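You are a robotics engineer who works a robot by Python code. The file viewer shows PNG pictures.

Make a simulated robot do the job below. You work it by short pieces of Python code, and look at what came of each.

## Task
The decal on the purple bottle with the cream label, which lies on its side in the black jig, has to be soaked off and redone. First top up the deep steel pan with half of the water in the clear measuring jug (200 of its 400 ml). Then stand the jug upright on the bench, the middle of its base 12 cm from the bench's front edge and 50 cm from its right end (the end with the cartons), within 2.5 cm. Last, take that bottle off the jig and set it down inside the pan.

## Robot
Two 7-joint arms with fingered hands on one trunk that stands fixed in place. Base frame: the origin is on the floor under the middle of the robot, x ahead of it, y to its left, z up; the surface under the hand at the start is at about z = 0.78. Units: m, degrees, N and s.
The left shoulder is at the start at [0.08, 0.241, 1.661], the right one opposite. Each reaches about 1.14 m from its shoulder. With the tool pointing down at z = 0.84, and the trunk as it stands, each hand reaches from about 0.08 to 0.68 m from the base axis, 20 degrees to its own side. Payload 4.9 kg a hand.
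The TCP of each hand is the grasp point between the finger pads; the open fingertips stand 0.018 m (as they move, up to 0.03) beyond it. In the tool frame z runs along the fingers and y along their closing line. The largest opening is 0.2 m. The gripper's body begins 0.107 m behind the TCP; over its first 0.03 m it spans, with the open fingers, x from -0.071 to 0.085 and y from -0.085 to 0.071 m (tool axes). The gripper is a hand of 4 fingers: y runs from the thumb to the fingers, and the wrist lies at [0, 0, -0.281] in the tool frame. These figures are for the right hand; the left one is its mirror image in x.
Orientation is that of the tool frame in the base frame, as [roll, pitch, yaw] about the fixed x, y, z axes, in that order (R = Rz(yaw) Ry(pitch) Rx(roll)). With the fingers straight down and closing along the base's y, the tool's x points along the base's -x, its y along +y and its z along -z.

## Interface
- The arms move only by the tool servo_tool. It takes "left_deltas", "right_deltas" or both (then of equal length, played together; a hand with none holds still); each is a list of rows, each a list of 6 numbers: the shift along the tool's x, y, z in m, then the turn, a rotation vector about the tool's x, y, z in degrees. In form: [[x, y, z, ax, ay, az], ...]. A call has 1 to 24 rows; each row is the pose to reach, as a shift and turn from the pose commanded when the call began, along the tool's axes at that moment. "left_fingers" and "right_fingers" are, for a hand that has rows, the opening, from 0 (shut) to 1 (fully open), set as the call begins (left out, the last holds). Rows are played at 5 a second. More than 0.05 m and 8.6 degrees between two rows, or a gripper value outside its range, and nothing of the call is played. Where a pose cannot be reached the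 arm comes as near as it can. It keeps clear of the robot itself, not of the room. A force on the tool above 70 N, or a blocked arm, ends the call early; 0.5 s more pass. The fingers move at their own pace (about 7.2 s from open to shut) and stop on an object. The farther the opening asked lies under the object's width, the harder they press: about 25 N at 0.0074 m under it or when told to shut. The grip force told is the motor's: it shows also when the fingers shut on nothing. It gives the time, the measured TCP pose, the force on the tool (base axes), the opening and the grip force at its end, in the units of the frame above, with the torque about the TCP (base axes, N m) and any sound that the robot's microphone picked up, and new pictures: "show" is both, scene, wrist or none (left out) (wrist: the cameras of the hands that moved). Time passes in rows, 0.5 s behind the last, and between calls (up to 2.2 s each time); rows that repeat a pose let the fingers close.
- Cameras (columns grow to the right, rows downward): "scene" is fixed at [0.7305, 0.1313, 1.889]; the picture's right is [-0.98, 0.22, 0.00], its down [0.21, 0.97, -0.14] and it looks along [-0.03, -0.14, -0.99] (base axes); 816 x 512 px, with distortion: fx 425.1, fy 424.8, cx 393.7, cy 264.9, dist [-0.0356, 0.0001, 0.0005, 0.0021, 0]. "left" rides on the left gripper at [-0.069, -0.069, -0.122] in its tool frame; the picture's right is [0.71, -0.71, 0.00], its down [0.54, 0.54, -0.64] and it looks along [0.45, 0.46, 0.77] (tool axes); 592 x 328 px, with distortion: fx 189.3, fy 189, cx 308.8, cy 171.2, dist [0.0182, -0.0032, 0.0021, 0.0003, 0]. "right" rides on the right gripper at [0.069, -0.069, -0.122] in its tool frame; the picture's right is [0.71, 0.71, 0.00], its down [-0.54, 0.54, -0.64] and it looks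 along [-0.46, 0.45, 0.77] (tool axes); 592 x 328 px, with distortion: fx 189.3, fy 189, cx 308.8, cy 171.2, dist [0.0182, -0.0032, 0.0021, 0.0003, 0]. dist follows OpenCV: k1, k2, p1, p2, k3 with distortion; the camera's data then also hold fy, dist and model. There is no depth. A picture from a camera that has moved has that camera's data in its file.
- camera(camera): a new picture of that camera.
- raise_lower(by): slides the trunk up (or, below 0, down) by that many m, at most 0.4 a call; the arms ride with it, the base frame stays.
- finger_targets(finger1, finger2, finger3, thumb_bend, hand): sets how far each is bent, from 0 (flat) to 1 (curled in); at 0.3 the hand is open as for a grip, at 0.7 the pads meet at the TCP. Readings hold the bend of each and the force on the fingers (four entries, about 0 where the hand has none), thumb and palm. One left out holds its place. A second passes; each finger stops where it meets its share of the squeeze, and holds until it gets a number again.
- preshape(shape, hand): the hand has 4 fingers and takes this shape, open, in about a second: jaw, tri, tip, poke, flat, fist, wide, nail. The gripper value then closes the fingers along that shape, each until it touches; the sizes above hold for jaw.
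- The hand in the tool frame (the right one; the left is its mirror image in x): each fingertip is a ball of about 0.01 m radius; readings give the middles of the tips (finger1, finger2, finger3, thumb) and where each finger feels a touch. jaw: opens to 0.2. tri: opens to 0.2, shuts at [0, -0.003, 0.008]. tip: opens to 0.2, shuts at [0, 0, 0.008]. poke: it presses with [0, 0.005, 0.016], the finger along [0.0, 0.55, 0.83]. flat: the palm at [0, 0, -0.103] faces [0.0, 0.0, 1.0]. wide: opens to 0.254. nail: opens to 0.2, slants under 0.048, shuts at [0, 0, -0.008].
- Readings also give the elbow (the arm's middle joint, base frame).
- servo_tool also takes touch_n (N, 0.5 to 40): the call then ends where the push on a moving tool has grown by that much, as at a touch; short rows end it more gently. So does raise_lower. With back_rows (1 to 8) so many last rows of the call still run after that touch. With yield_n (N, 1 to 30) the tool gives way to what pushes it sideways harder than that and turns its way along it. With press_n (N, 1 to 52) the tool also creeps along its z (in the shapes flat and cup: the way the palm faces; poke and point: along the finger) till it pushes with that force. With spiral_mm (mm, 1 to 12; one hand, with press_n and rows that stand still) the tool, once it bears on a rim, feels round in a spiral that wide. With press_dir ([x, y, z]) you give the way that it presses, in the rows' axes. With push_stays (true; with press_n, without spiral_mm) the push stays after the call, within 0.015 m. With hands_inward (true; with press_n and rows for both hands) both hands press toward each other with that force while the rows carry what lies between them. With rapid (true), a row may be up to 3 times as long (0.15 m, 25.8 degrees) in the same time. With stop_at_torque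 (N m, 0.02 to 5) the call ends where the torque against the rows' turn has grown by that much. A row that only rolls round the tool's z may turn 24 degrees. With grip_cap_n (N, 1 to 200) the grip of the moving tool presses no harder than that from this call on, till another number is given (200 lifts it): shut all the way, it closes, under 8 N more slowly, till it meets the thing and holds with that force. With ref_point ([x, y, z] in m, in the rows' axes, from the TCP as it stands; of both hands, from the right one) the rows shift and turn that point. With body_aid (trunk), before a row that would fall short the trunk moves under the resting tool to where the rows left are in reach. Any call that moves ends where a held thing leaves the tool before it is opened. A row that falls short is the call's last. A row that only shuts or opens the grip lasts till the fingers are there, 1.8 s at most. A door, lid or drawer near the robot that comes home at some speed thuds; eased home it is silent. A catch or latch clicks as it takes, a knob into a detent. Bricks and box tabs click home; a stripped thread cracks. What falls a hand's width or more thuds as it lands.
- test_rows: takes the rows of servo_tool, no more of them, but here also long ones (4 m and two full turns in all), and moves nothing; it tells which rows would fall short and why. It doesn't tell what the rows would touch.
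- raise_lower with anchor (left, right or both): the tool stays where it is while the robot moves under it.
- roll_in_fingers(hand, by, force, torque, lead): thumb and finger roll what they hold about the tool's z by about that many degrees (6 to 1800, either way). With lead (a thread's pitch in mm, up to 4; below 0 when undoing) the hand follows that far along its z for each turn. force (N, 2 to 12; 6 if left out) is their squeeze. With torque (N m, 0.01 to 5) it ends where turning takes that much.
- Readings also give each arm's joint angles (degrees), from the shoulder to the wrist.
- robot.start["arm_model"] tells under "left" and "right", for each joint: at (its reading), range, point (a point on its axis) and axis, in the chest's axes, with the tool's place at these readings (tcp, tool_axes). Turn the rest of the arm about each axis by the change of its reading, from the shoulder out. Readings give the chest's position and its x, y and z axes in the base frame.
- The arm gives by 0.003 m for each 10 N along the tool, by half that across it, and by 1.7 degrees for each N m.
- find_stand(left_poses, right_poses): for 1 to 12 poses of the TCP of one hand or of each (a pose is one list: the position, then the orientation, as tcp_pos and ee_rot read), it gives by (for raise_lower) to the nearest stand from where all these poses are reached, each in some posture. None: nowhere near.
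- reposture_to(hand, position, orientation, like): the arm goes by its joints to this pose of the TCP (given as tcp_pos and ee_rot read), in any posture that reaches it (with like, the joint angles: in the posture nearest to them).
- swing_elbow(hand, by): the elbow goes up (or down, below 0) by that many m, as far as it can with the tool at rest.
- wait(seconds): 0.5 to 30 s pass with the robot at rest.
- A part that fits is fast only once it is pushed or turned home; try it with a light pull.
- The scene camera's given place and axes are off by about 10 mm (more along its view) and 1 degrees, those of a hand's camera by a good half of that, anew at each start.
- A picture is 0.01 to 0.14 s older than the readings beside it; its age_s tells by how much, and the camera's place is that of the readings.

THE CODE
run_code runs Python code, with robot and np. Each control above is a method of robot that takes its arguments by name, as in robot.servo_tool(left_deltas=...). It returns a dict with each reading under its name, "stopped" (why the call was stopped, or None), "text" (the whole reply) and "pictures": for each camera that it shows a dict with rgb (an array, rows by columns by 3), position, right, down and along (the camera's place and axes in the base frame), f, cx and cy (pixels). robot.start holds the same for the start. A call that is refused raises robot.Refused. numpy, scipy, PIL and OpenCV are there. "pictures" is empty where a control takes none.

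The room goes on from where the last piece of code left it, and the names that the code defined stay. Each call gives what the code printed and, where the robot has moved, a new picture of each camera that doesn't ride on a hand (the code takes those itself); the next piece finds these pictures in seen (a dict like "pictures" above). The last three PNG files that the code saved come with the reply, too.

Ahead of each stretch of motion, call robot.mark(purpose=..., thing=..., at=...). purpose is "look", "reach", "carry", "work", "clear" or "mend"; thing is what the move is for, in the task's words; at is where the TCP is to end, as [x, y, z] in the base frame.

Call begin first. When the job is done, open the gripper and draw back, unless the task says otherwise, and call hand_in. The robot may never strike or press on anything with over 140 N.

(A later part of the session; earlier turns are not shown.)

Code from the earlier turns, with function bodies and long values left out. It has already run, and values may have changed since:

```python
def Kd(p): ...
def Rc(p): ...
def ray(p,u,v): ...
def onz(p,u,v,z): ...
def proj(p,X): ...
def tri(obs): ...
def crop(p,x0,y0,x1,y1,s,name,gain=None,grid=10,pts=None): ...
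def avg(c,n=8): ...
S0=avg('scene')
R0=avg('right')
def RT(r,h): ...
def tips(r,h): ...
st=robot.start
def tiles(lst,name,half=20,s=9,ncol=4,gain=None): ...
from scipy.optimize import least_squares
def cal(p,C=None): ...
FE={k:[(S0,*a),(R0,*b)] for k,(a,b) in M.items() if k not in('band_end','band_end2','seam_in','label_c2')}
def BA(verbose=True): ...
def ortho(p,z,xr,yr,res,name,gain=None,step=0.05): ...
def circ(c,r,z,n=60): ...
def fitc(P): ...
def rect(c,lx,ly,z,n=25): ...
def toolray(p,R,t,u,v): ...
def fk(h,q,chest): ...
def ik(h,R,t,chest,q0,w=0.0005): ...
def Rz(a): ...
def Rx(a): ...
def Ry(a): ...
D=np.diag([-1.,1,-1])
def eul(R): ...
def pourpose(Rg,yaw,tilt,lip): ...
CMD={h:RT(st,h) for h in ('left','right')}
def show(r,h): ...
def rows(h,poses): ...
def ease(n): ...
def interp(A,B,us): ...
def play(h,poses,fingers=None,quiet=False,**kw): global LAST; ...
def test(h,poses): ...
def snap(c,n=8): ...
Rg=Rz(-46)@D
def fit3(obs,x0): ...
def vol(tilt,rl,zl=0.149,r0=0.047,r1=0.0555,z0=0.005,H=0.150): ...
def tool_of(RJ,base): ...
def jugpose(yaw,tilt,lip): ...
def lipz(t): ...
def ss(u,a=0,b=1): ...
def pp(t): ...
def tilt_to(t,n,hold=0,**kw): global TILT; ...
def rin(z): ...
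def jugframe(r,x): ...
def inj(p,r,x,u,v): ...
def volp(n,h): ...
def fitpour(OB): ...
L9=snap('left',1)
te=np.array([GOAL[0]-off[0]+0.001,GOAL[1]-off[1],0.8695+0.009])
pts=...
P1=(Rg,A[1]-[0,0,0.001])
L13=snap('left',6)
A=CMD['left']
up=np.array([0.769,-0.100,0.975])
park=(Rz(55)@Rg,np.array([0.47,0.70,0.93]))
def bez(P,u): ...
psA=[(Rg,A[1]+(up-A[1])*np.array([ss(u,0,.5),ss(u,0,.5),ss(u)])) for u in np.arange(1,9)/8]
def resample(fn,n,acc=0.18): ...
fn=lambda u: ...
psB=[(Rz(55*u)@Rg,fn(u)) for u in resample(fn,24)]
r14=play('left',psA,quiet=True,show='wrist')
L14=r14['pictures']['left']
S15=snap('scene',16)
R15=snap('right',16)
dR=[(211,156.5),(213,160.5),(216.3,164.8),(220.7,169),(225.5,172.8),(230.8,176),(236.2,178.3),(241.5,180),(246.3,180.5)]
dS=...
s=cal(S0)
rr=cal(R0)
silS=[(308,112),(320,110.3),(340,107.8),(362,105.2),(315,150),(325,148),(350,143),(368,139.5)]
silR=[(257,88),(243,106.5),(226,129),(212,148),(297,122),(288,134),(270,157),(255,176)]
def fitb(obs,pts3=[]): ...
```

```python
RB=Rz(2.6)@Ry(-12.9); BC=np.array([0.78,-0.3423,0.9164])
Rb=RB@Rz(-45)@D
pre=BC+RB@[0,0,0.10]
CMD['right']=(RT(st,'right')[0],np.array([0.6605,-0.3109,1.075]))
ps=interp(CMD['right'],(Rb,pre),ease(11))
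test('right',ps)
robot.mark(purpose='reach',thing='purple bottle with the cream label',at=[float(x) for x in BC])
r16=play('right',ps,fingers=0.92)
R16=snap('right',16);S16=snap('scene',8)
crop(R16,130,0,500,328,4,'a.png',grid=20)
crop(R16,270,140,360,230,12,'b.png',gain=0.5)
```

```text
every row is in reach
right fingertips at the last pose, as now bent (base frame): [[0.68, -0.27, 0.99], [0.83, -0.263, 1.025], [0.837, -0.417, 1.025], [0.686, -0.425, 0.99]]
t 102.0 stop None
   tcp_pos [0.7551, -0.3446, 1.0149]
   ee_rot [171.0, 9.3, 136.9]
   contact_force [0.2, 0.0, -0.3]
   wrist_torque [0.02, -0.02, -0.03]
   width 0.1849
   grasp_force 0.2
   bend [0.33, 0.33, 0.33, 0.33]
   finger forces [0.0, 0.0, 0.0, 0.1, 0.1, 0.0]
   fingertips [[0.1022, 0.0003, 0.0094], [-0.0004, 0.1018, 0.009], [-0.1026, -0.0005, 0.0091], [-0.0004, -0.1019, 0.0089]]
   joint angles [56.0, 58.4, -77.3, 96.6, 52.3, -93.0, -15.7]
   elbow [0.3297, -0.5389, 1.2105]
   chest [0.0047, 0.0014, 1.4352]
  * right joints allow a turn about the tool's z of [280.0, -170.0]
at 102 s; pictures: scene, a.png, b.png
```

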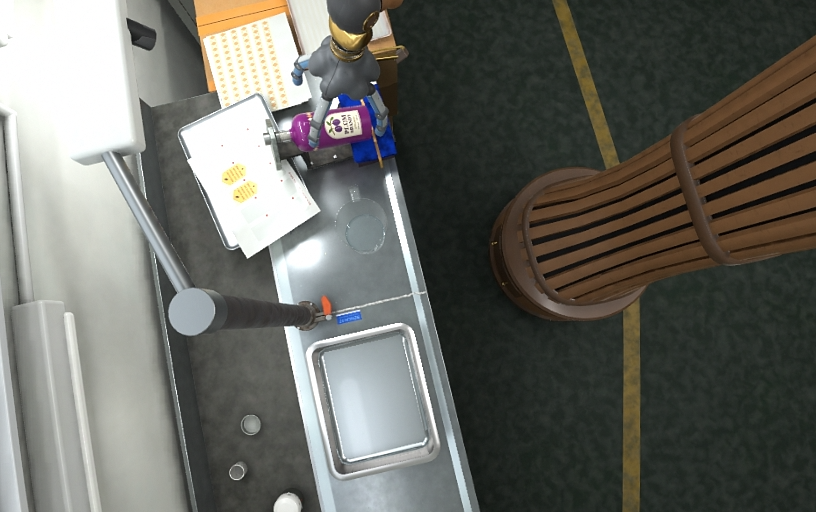

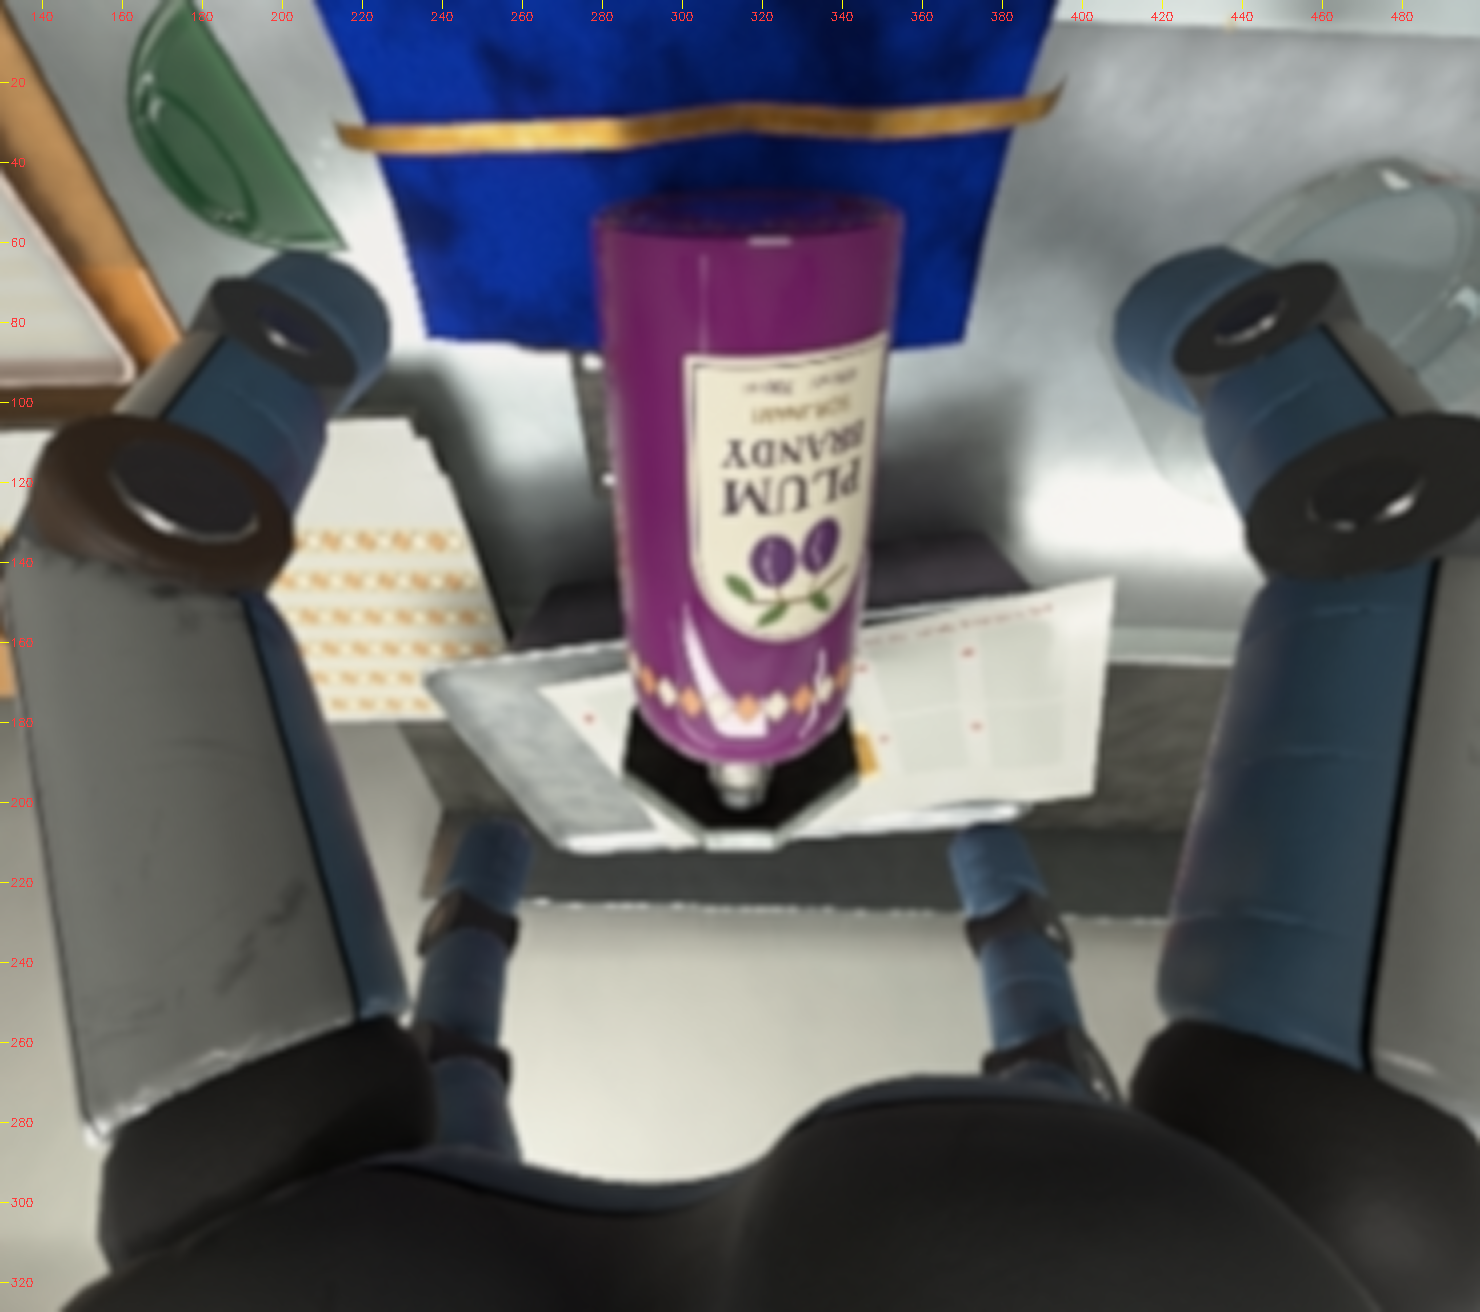

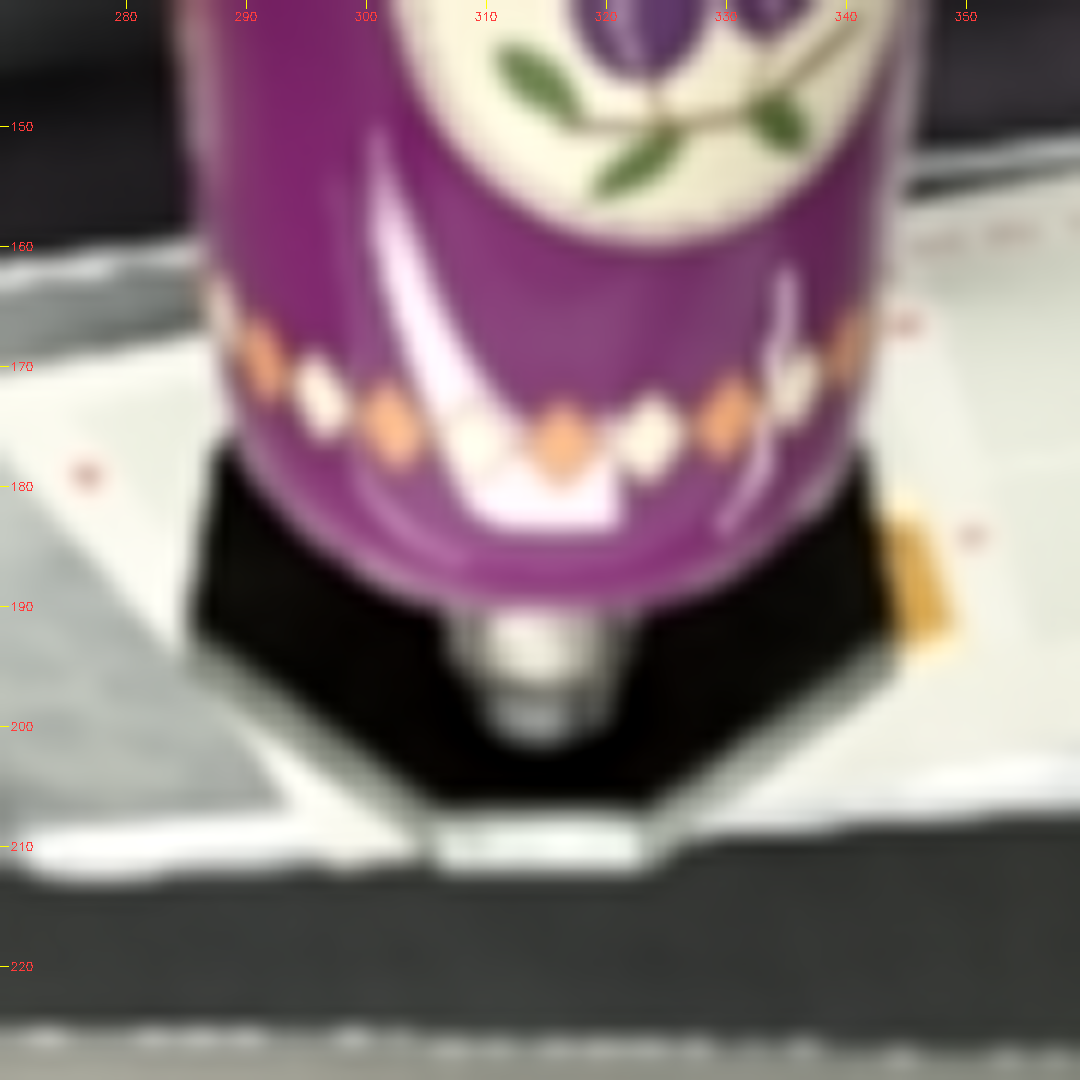

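```python
FE['paper_c1'].append((R16,408.5,143.5)); FE['paper_c1'].append((L14,328.5*0+228.7,57.3)); FE['paper_c2'].append((R16,403,197.5))
FE['reddot'].append((R16,371.5,162.5)); FE['reddot2'].append((R16,373.7,181)); FE['reddot3'].append((R16,350.5,184.2))
FE['plum1'].append((R16,322.7,139.6)); FE['plum2'].append((R16,334.7,135.8)); FE['label_c1'].append((R16,300.5,88)); FE['cloth_c2'].append((R16,371,85))
FE['d0']=[(S0,*dS[0]),(R0,*dR[2]),(R16,296.2,172.5)];FE['d1']=[(S0,*dS[1]),(R0,*dR[3]),(R16,302.2,175)]
FE['d3']=[(S0,*dS[3]),(R0,*dR[5]),(R16,316.3,176.6)];FE['d4']=[(S0,*dS[4]),(R0,*dR[6]),(R16,323.5,176)];FE['d6']=[(S0,*dS[6]),(R0,*dR[8]),(R16,335.7,172)]
FE['reddot4']=[(S0,247.2,128.8),(R16,276.7,179.1)];FE['reddot5']=[(S0,281.3,180.3),(R16,345,166.6)]
PT=BA(False); print({k:v.round(4) for k,v in PT.items()})
s=cal(S0);rr=cal(R0);r6c=cal(R16)
sil16=[(277.5,58),(280.5,100),(284,140),(286,160),(355.3,56),(351.7,88),(347,138),(344.5,157)]
bx=fitb([(s,silS),(rr,silR),(r6c,sil16)],[PT[k] for k in('plum1','plum2','label_c1','d0','d1','d3','d4','d6')])
BC=np.array([.78,bx[0],bx[1]]); ax=np.array([1,bx[2],bx[3]]);ax/=np.linalg.norm(ax)
RB=Rz(np.degrees(np.arctan2(ax[1],ax[0])))@Ry(-np.degrees(np.arcsin(ax[2])))
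def onaxis(p,u,v):
    d=ray(p,u,v); t=np.linalg.lstsq(np.c_[ax,-d],p['position']-BC,rcond=None)[0]; return round(t[0],4),(RB.T@(p['position']+d*t[1]-BC)).round(4)
for nm,uv in [('base',(368.3,122.5)),('purple end',(290.5,134.8)),('mouth',(279.5,136.5)),('plate',(275.5,137.3)),('hub end',(263.8,138.8)),('band',(311.5,131))]: print(nm,onaxis(s,*uv))
for nm,uv in [('base',(316,53.5))]: print(nm,onaxis(r6c,*uv))
print('plate top',tri([(s,271.5,126.5),(r6c,305.5,207.3)]),tri([(s,274.5,138),(r6c,323,207.3)]))
print('plate top back',tri([(s,267.3,127.3),(r6c,305.5,212)]))
print('band ends',tri([(s,381,167),(rr,321,120.5),(r6c,395,22),(cal(L9),496,40)]),tri([(s,357.3,88.8),(rr,219.7,36),(r6c,213.5,31)]))
bR=np.array([(222,40.5),(230,47),(242,57.5),(254,68.5),(266,79),(276,86),(285,91.5),(295,102),(305,111),(317,119.5)])
bRi=np.c_[np.linspace(222,317,300),np.interp(np.linspace(222,317,300),*bR.T)]
for uv in [(230,34.3),(255,33.7),(280,33),(300,30.3),(318,28.5),(335,29.5),(350,30),(375,28.3)]:
    best=min(((np.abs(np.array(tri([(r6c,*uv),(rr,*q)])[1])).sum(),i) for i,q in enumerate(bRi)))
    X=tri([(r6c,*uv),(rr,*bRi[best[1]])])[0]; print(uv,X.round(4),(RB.T@(X-BC)).round(4),proj(s,X).round(1),proj(cal(L9),X).round(1))
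print('cloth back edge',tri([(r6c,371,85),(s,354.5,162),(cal(L9),479,10)]))
crop(S16,330,80,410,180,11,'a.png',gain=0.5)
crop((R16['rgb']/255)**0.55*255,200,0,410,110,7,'b.png')
crop((L9['rgb']/255)**0.6*255,455,0,555,70,14,'c.png',grid=10)
```

```text
scene [ 2.2  8.7 25.1] [-0.49 -0.94  0.48]
left [-8.3 -1.9 -0.6] [ 0.2  -0.26  0.3 ]
right [ -3.9  -3.1 -13. ] [-0.05 -0.62  0.  ]
{'seam_edge': array([0.6516, 0.0778, 0.785 ]), 'paper_c1': array([ 0.8599, -0.1656,  0.8656]), 'paper_c2': array([ 1.0548, -0.0914,  0.8673]), 'cloth_c': array([ 0.6485, -0.2693,  0.8577]), 'cloth_c2': array([ 0.754 , -0.2672,  0.8653]), 'label_c1': array([ 0.7197, -0.3601,  0.9417]), 'plum1': array([ 0.7727, -0.334 ,  0.9567]), 'plum2': array([ 0.7715, -0.3199,  0.9508]), 'knob': array([0.9042, 0.0857, 0.8059]), 'reddot': array([ 0.9212, -0.2147,  0.8624]), 'reddot2': array([ 0.9924, -0.1875,  0.8602]), 'reddot3': array([ 1.0123, -0.2387,  0.8577]), 'basepin1': array([ 0.2925, -0.0871,  0.1593]), 'basepin2': array([0.2961, 0.0814, 0.1616]), 'speck': array([ 0.8826, -0.0783,  0.7787]), 'tag1': array([0.8889, 0.1075, 0.7784]), 'tag2': array([0.8274, 0.1078, 0.7779]), 'd0': array([ 0.8297, -0.3652,  0.9629]), 'd1': array([ 0.8282, -0.3566,  0.9677]), 'd3': array([ 0.8262, -0.3378,  0.9712]), 'd4': array([ 0.8259, -0.3283,  0.9699]), 'd6': array([ 0.827 , -0.3109,  0.9615]), 'reddot4': array([ 1.0015, -0.4207,  0.8567]), 'reddot5': array([ 0.9408, -0.2659,  0.8596])}
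[-0.342   0.9156  0.0488  0.2294  0.0423  0.0253] [-0.7 -0.3 -0.3 -0.6 -0.4 -0.4 -0.3 -0.1 -0.1  0.4  1.   1.1 -0.2  0.2
  0.  -0.3 -0.   0.3 -0.1 -0.8  0.1  0.   0.9  0.3  0.1  0.1  0.5 -0.1
 -0.1  0.1  0.1  0.4]
base (np.float64(-0.0824), array([-0.0824,  0.0012, -0.0006]))
purple end (np.float64(0.1057), array([ 0.1057,  0.0003, -0.0002]))
mouth (np.float64(0.1311), array([ 1.311e-01,  1.000e-04, -0.000e+00]))
plate (np.float64(0.1403), array([ 0.1403,  0.0003, -0.0002]))
hub end (np.float64(0.1667), array([ 0.1667, -0.0006,  0.0003]))
band (np.float64(0.0563), array([ 0.0563, -0.0003,  0.0002]))
base (np.float64(-0.0765), array([-0.0765, -0.    , -0.    ]))
plate top (array([ 0.91590812, -0.34999935,  0.97142343]), [array([-0. , -0.1]), array([ 0.1, -0.1])]) (array([ 0.91390569, -0.32074779,  0.97183295]), [array([0.1, 0.1]), array([-0.1,  0.1])])
plate top back (array([ 0.92493009, -0.3490784 ,  0.97536157]), [array([-0.2, -0.4]), array([ 0.4, -0.3])])
band ends (array([ 0.69175183, -0.25128314,  0.83400023]), [array([ 0.2, -0. ]), array([ 1.3, -0.4]), array([-0.2, -0.7]), array([-1.4, -1. ])]) (array([ 0.70692636, -0.46944986,  0.84325483]), [array([-0.3, -0.1]), array([0.6, 0.4]), array([-0.5, -0.6])])
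(230, 34.3) [ 0.726  -0.4675  0.7937] [-0.0857 -0.1227 -0.1055] [[352.1 100.8]] [[480.8   8.2]]
(255, 33.7) [ 0.7116 -0.4221  0.832 ] [-0.0891 -0.0766 -0.0653] [[359.5 107.8]] [[4.962e+02 2.000e-01]]
(280, 33) [ 0.6958 -0.3846  0.8765] [-0.0927 -0.0385 -0.0189] [[367.1 111.2]] [[519.4 -14.7]]
(300, 30.3) [ 0.6928 -0.3633  0.8754] [-0.0949 -0.017  -0.0195] [[370.2 119. ]] [[519.3  -9.3]]
(318, 28.5) [ 0.7009 -0.3428  0.8386] [-0.0942  0.003  -0.0574] [[369.8 133.8]] [[498.4  14.1]]
(335, 29.5) [ 0.6913 -0.326   0.873 ] [-0.0951  0.0203 -0.0219] [[374.  133.1]] [[5.17e+02 3.00e-01]]
(350, 30) [ 0.6928 -0.3089  0.8672] [-0.0941  0.0373 -0.0281] [[375.1 140.6]] [[512.5   7.4]]
(375, 28.3) [ 0.6909 -0.2814  0.8647] [-0.0952  0.0649 -0.0304] [[378.3 151.1]] [[510.6  15.6]]
cloth back edge (array([ 0.75290155, -0.26683479,  0.86706472]), [array([ 0.4, -0.3]), array([ 0.4, -0.2]), array([-0.7, -0.2])])
at 102 s; pictures: a.png, b.png, c.png
```

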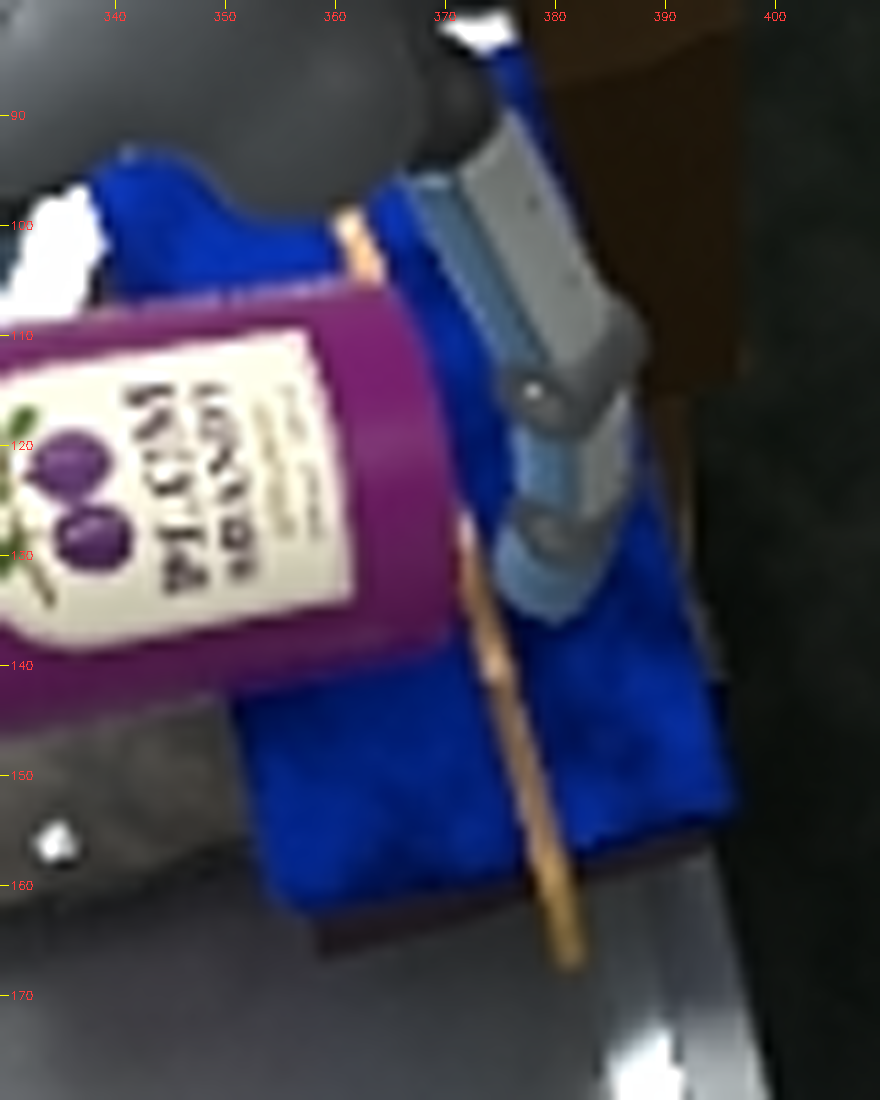

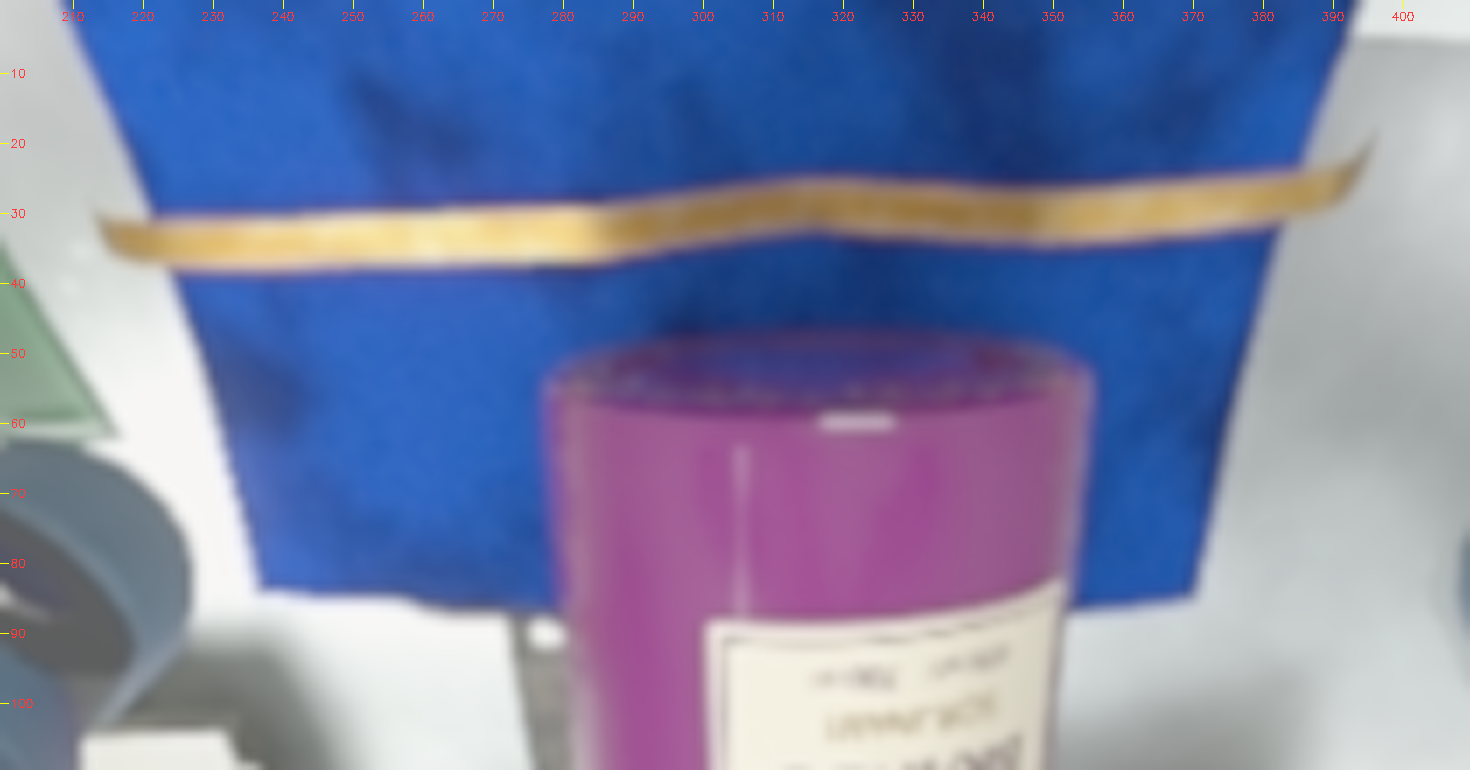

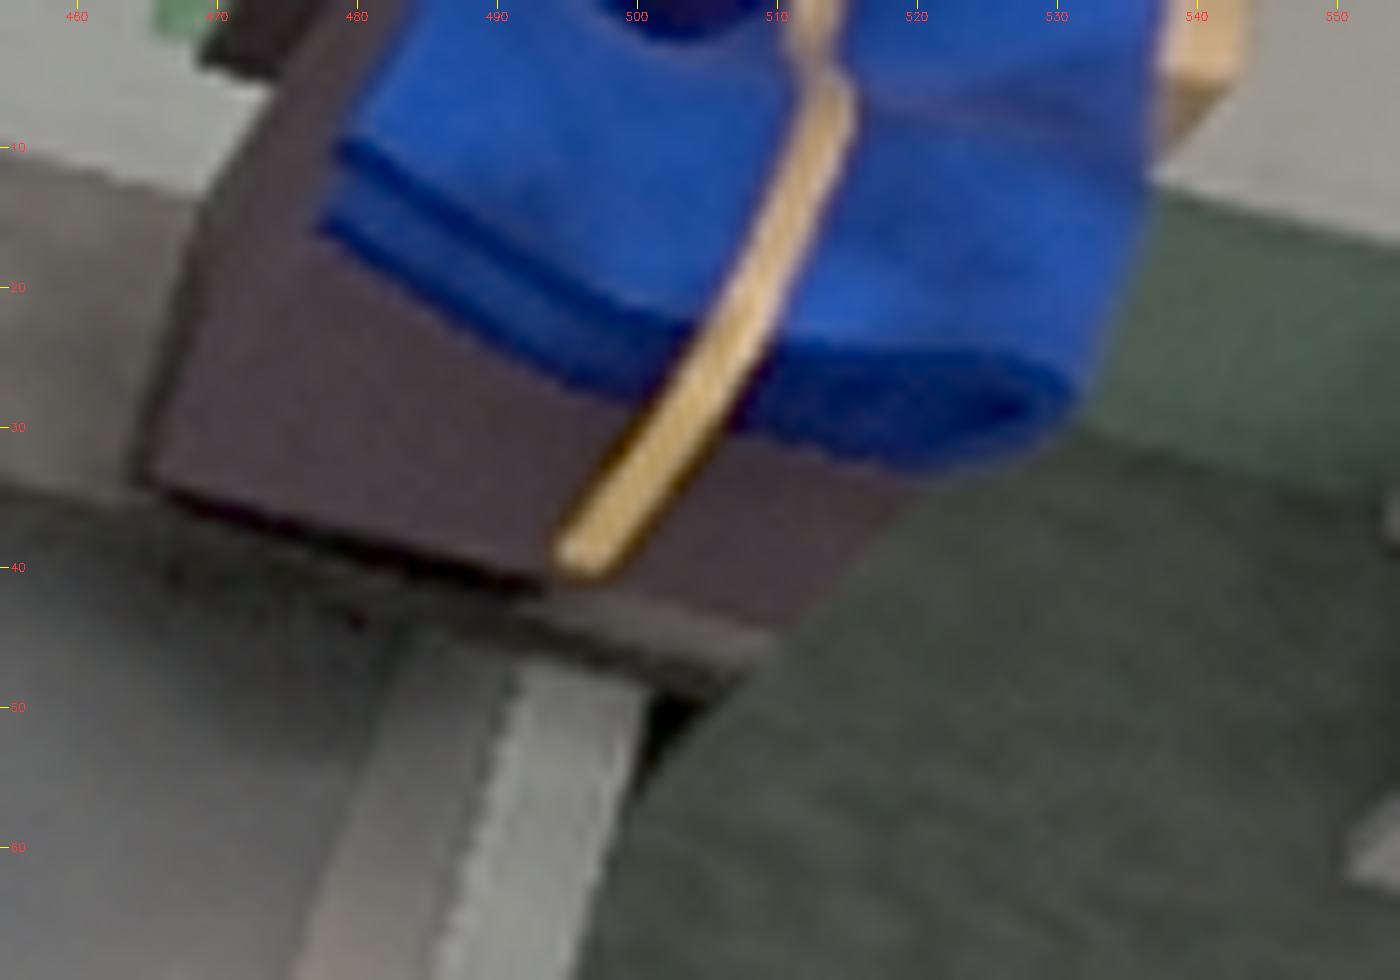

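```python
Rb=RB@Rz(-45)@D; G=BC+RB@[0.001,0,0.002]
r17=play('right',interp(CMD['right'],(Rb,G+[0.0015,0.0005,0]),ease(11)),fingers=0.85)
R17=snap('right',8);S17=snap('scene',8)
def bottle_pts(R,c):
    o=[]
    for t,r_ in ((-.078,.040),(0,.0423),(.055,.0437),(.106,.014),(.131,.014)):
        a=np.linspace(0,2*np.pi,36); o.append(np.c_[np.full(36,t),r_*np.cos(a),r_*np.sin(a)])
    return np.vstack(o)@R.T+c
crop(R17,130,0,500,328,4,'a.png',grid=20,pts=proj(cal(R17),bottle_pts(RB,BC)))
crop(S17,250,40,420,190,7,'b.png')
```

```text
t 104.5 stop None
   tcp_pos [0.7823, -0.342, 0.9205]
   ee_rot [171.1, 9.2, 137.0]
   contact_force [-0.3, -0.2, 0.4]
   wrist_torque [0.0, -0.01, -0.01]
   width 0.1676
   grasp_force 0.0
   bend [0.36, 0.36, 0.36, 0.37]
   finger forces [0.0, 0.1, 0.1, 0.0, 0.1, 0.0]
   fingertips [[0.0947, -0.0005, 0.0086], [-0.0002, 0.0951, 0.0083], [-0.0942, 0.0003, 0.0076], [-0.0002, -0.0947, 0.0075]]
   joint angles [53.0, 55.0, -80.9, 85.9, 48.4, -83.4, -19.2]
   elbow [0.3349, -0.5112, 1.1821]
   chest [0.0048, 0.0012, 1.4341]
  * right joints allow a turn about the tool's z of [220.0, -170.0]
at 105 s; pictures: scene, a.png, b.png
```

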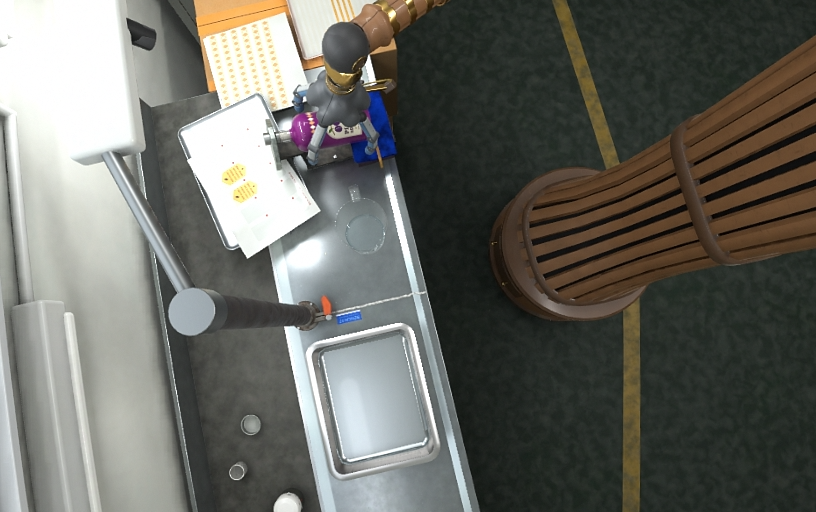

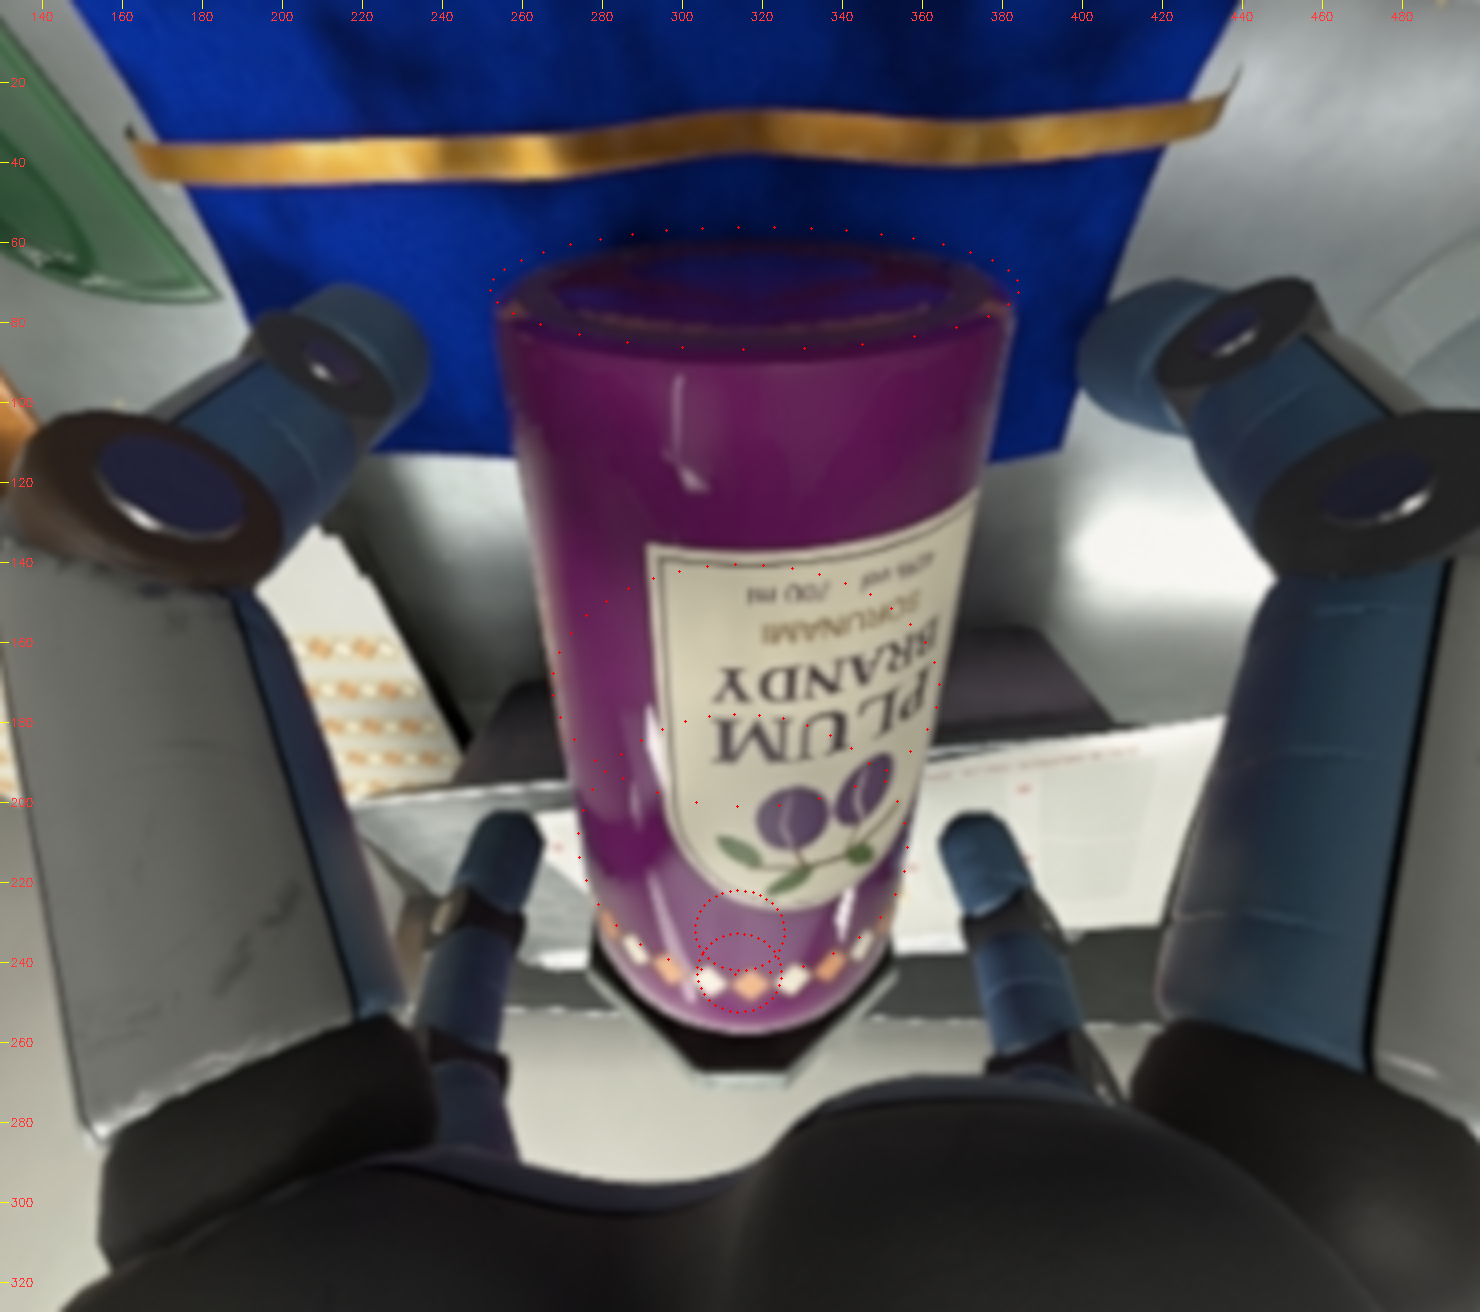

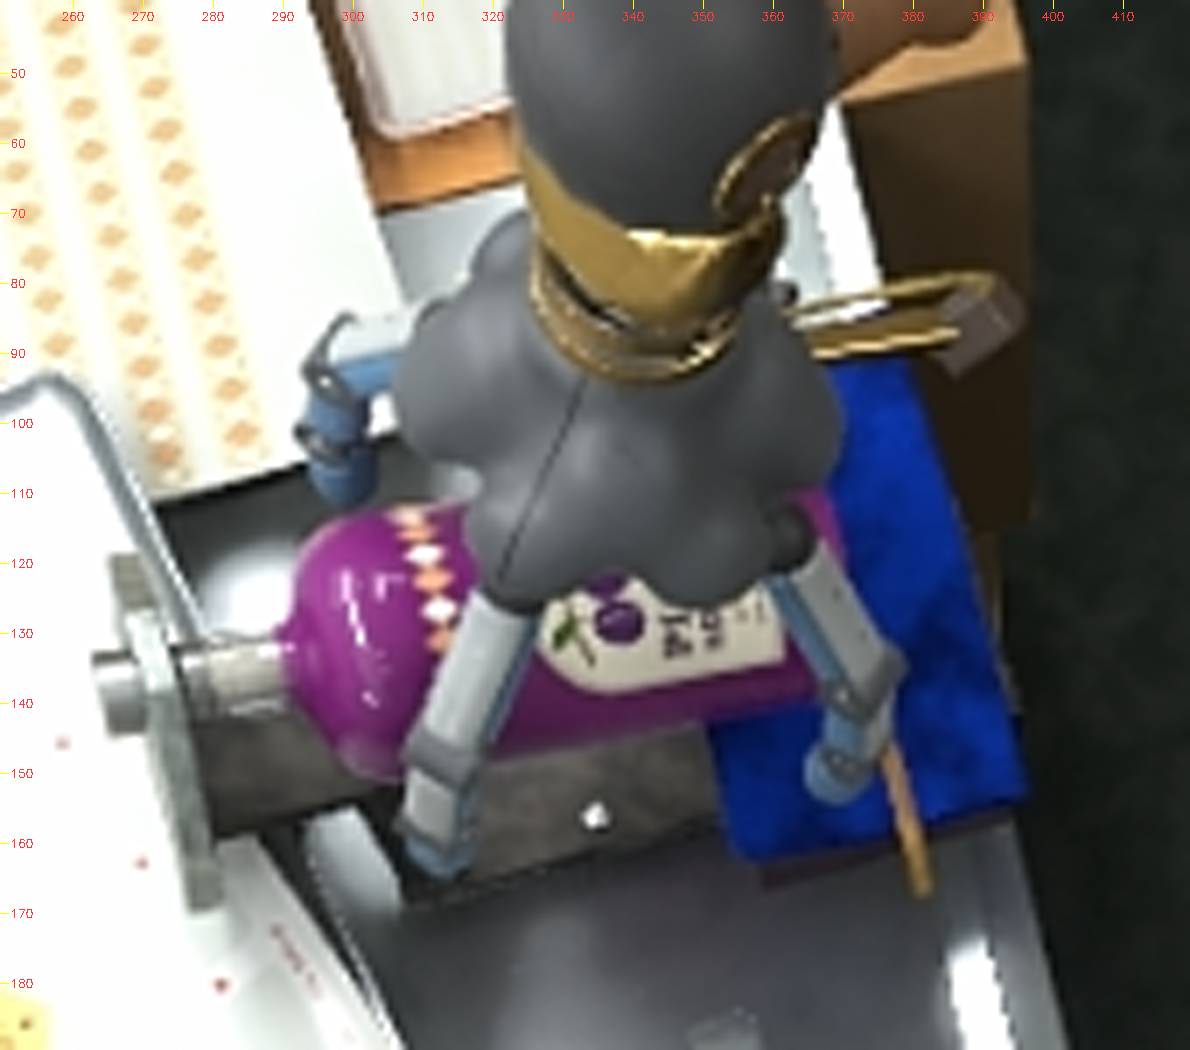

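```python
A=CMD['right']; P=(Rb,A[1]+RB@[0,0,-0.003])
r18=play('right',[P]*6,fingers=0.0)
R18=snap('right',8);S18=snap('scene',8)
crop(R18,130,0,500,328,3,'a.png',grid=20,pts=proj(cal(R18),bottle_pts(RB,BC)))
crop(S18,250,70,420,190,7,'b.png')
print('groove',tri([(cal(R17),319,32),(cal(R16),317,28.5),(cal(R0),276,86)]))
```

```text
t 106.2 stop None
   tcp_pos [0.7834, -0.3413, 0.9167]
   ee_rot [170.9, 9.2, 136.9]
   contact_force [-0.1, 0.7, 0.4]
   wrist_torque [0.0, -0.04, -0.01]
   width 0.1263
   grasp_force 0.1
   bend [0.46, 0.46, 0.45, 0.43]
   finger forces [0.3, 1.0, 1.1, 0.0, 0.0, 0.1]
   fingertips [[0.0697, 0.0004, 0.0083], [0.001, 0.071, 0.0078], [-0.0707, -0.0014, 0.0074], [0.0003, -0.0763, 0.0079]]
   joint angles [52.9, 54.8, -80.9, 85.6, 48.2, -83.1, -19.3]
   elbow [0.3337, -0.5098, 1.1817]
   chest [0.0048, 0.0013, 1.4342]
  * left_mean force [0.22, 0.32, 0.1]
  * right_mean force [-0.03, -0.03, -0.16]
  * right_touch [[0.0633, -0.0057, 0.0066], [-0.0047, 0.0653, 0.0055], [-0.0654, 0.0055, 0.0074], None]
  * right joints allow a turn about the tool's z of [220.0, -170.0]
groove (array([ 0.77473029, -0.33751878,  0.60019256]), [array([-2.4,  0.4]), array([-1.1,  3.2]), array([ 3.1, -0.1])])
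at 106 s; pictures: scene, a.png, b.png
```

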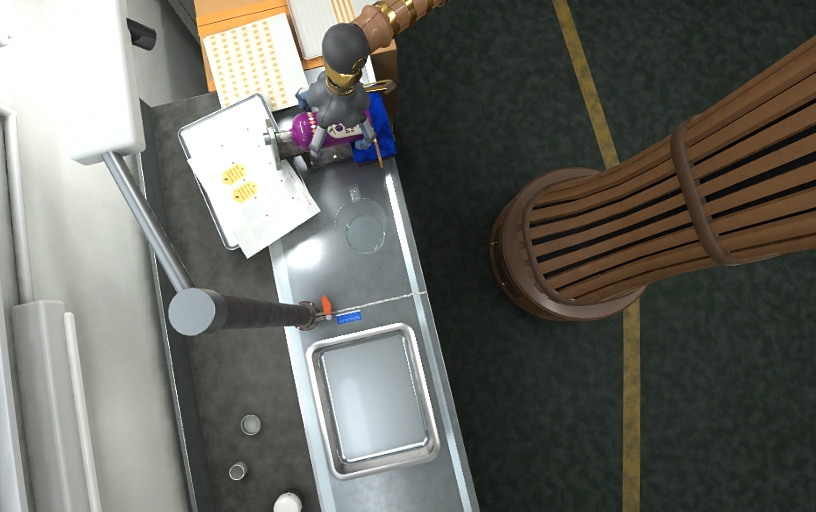

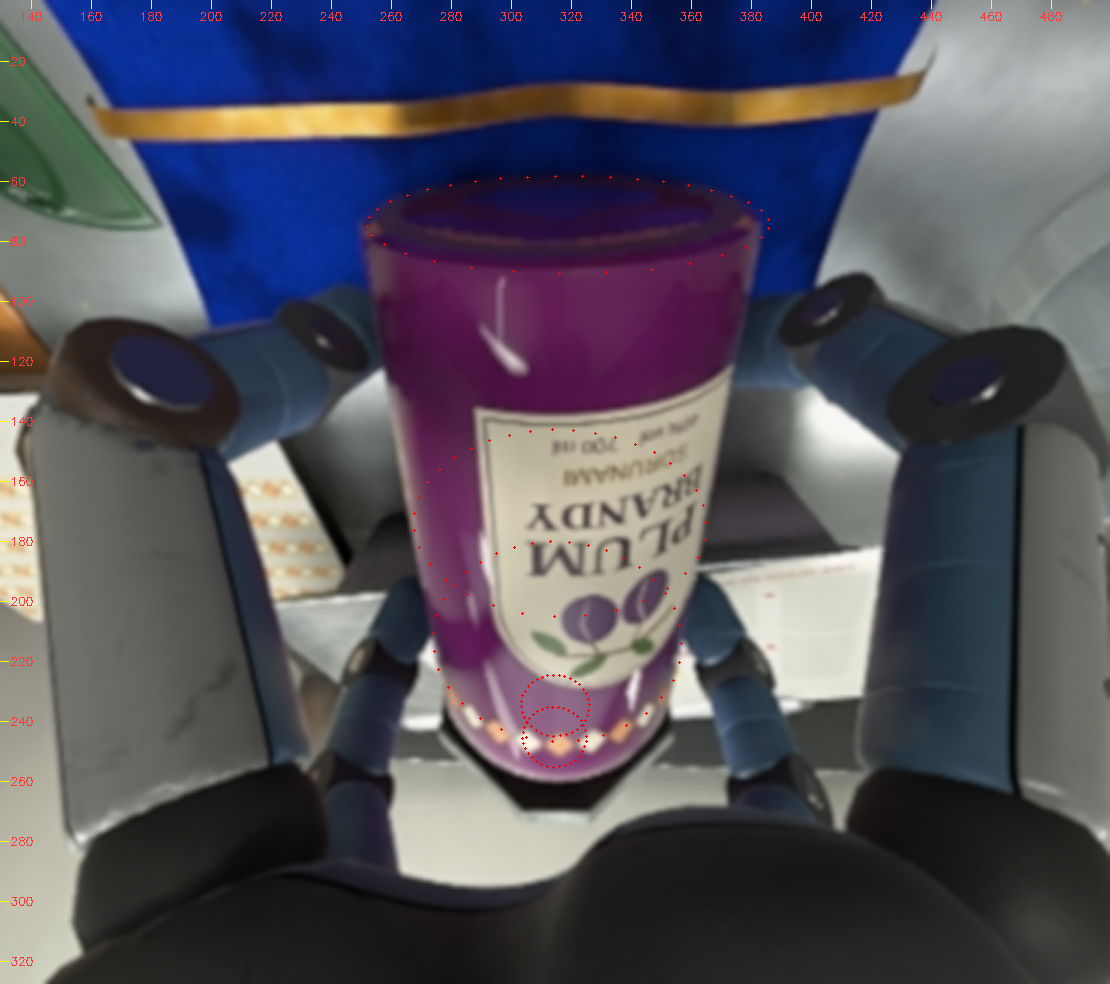

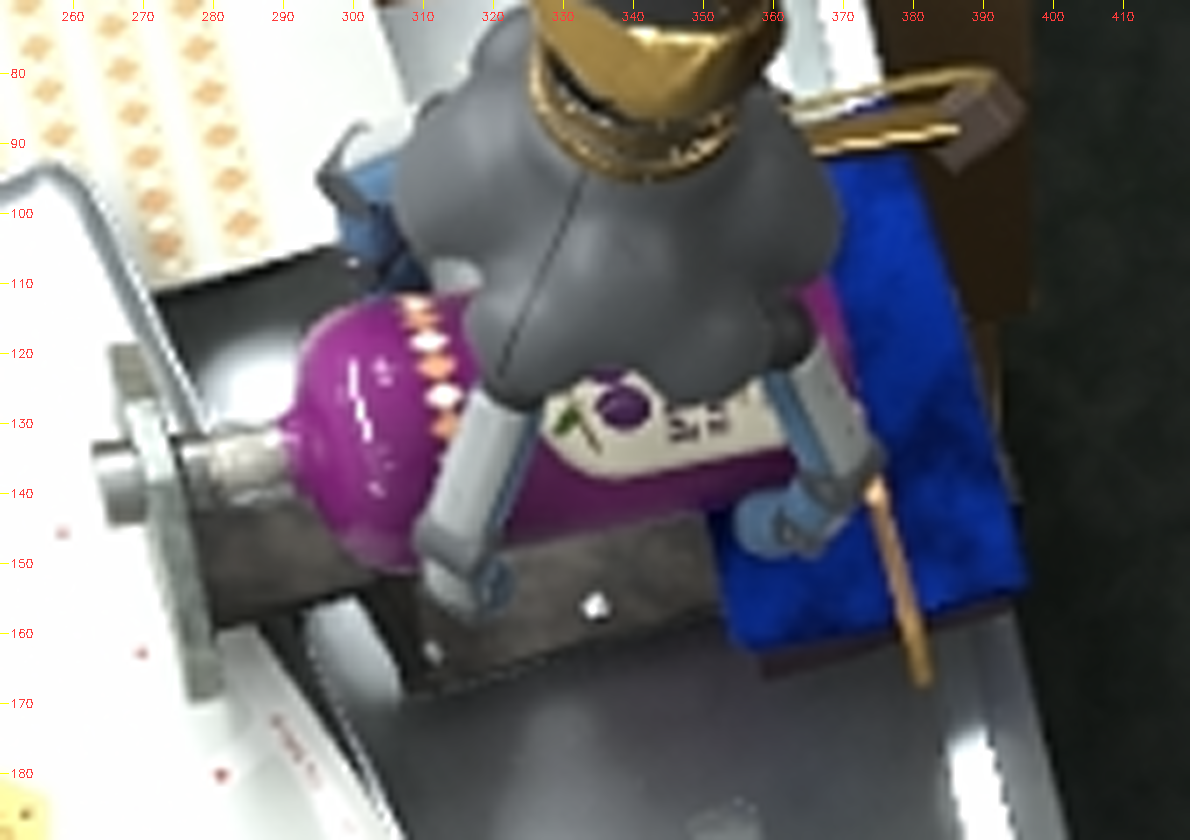

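```python
w=robot.wait(seconds=1.0); show(w,'right')
R19=snap('right',8);S19=snap('scene',8)
crop(R19,130,0,500,328,3,'a.png',grid=20,pts=proj(cal(R19),bottle_pts(RB,BC)))
crop(S19,250,70,420,190,7,'b.png',pts=proj(cal(S19),bottle_pts(RB,BC)))
```

```text
t 107.4 stop None
   tcp_pos [0.7818, -0.3419, 0.9154]
   ee_rot [171.3, 9.1, 137.2]
   contact_force [-1.2, 0.8, 0.4]
   wrist_torque [0.01, 0.12, 0.03]
   width 0.111
   grasp_force 25.4
   bend [0.49, 0.49, 0.49, 0.47]
   finger forces [20.2, 17.6, 17.8, 0.0, 19.6, 0.0]
   fingertips [[0.0622, 0.005, 0.0065], [0.0047, 0.0631, 0.0076], [-0.0641, -0.0048, 0.0066], [0.0001, -0.0676, 0.007]]
   joint angles [52.8, 54.8, -81.0, 85.4, 48.4, -83.2, -19.5]
   elbow [0.335, -0.511, 1.1837]
   chest [0.0052, 0.0011, 1.4342]
  * left_mean force [-0.17, -0.14, 0.16]
  * right_mean force [-0.23, 0.18, -0.16]
  * right_touch [[0.0568, 0.0001, 0.0062], [0.0001, 0.0587, 0.0057], [-0.0598, -0.0005, 0.005], [0.0045, -0.0626, 0.0072]]
at 107 s; pictures: scene, a.png, b.png
```

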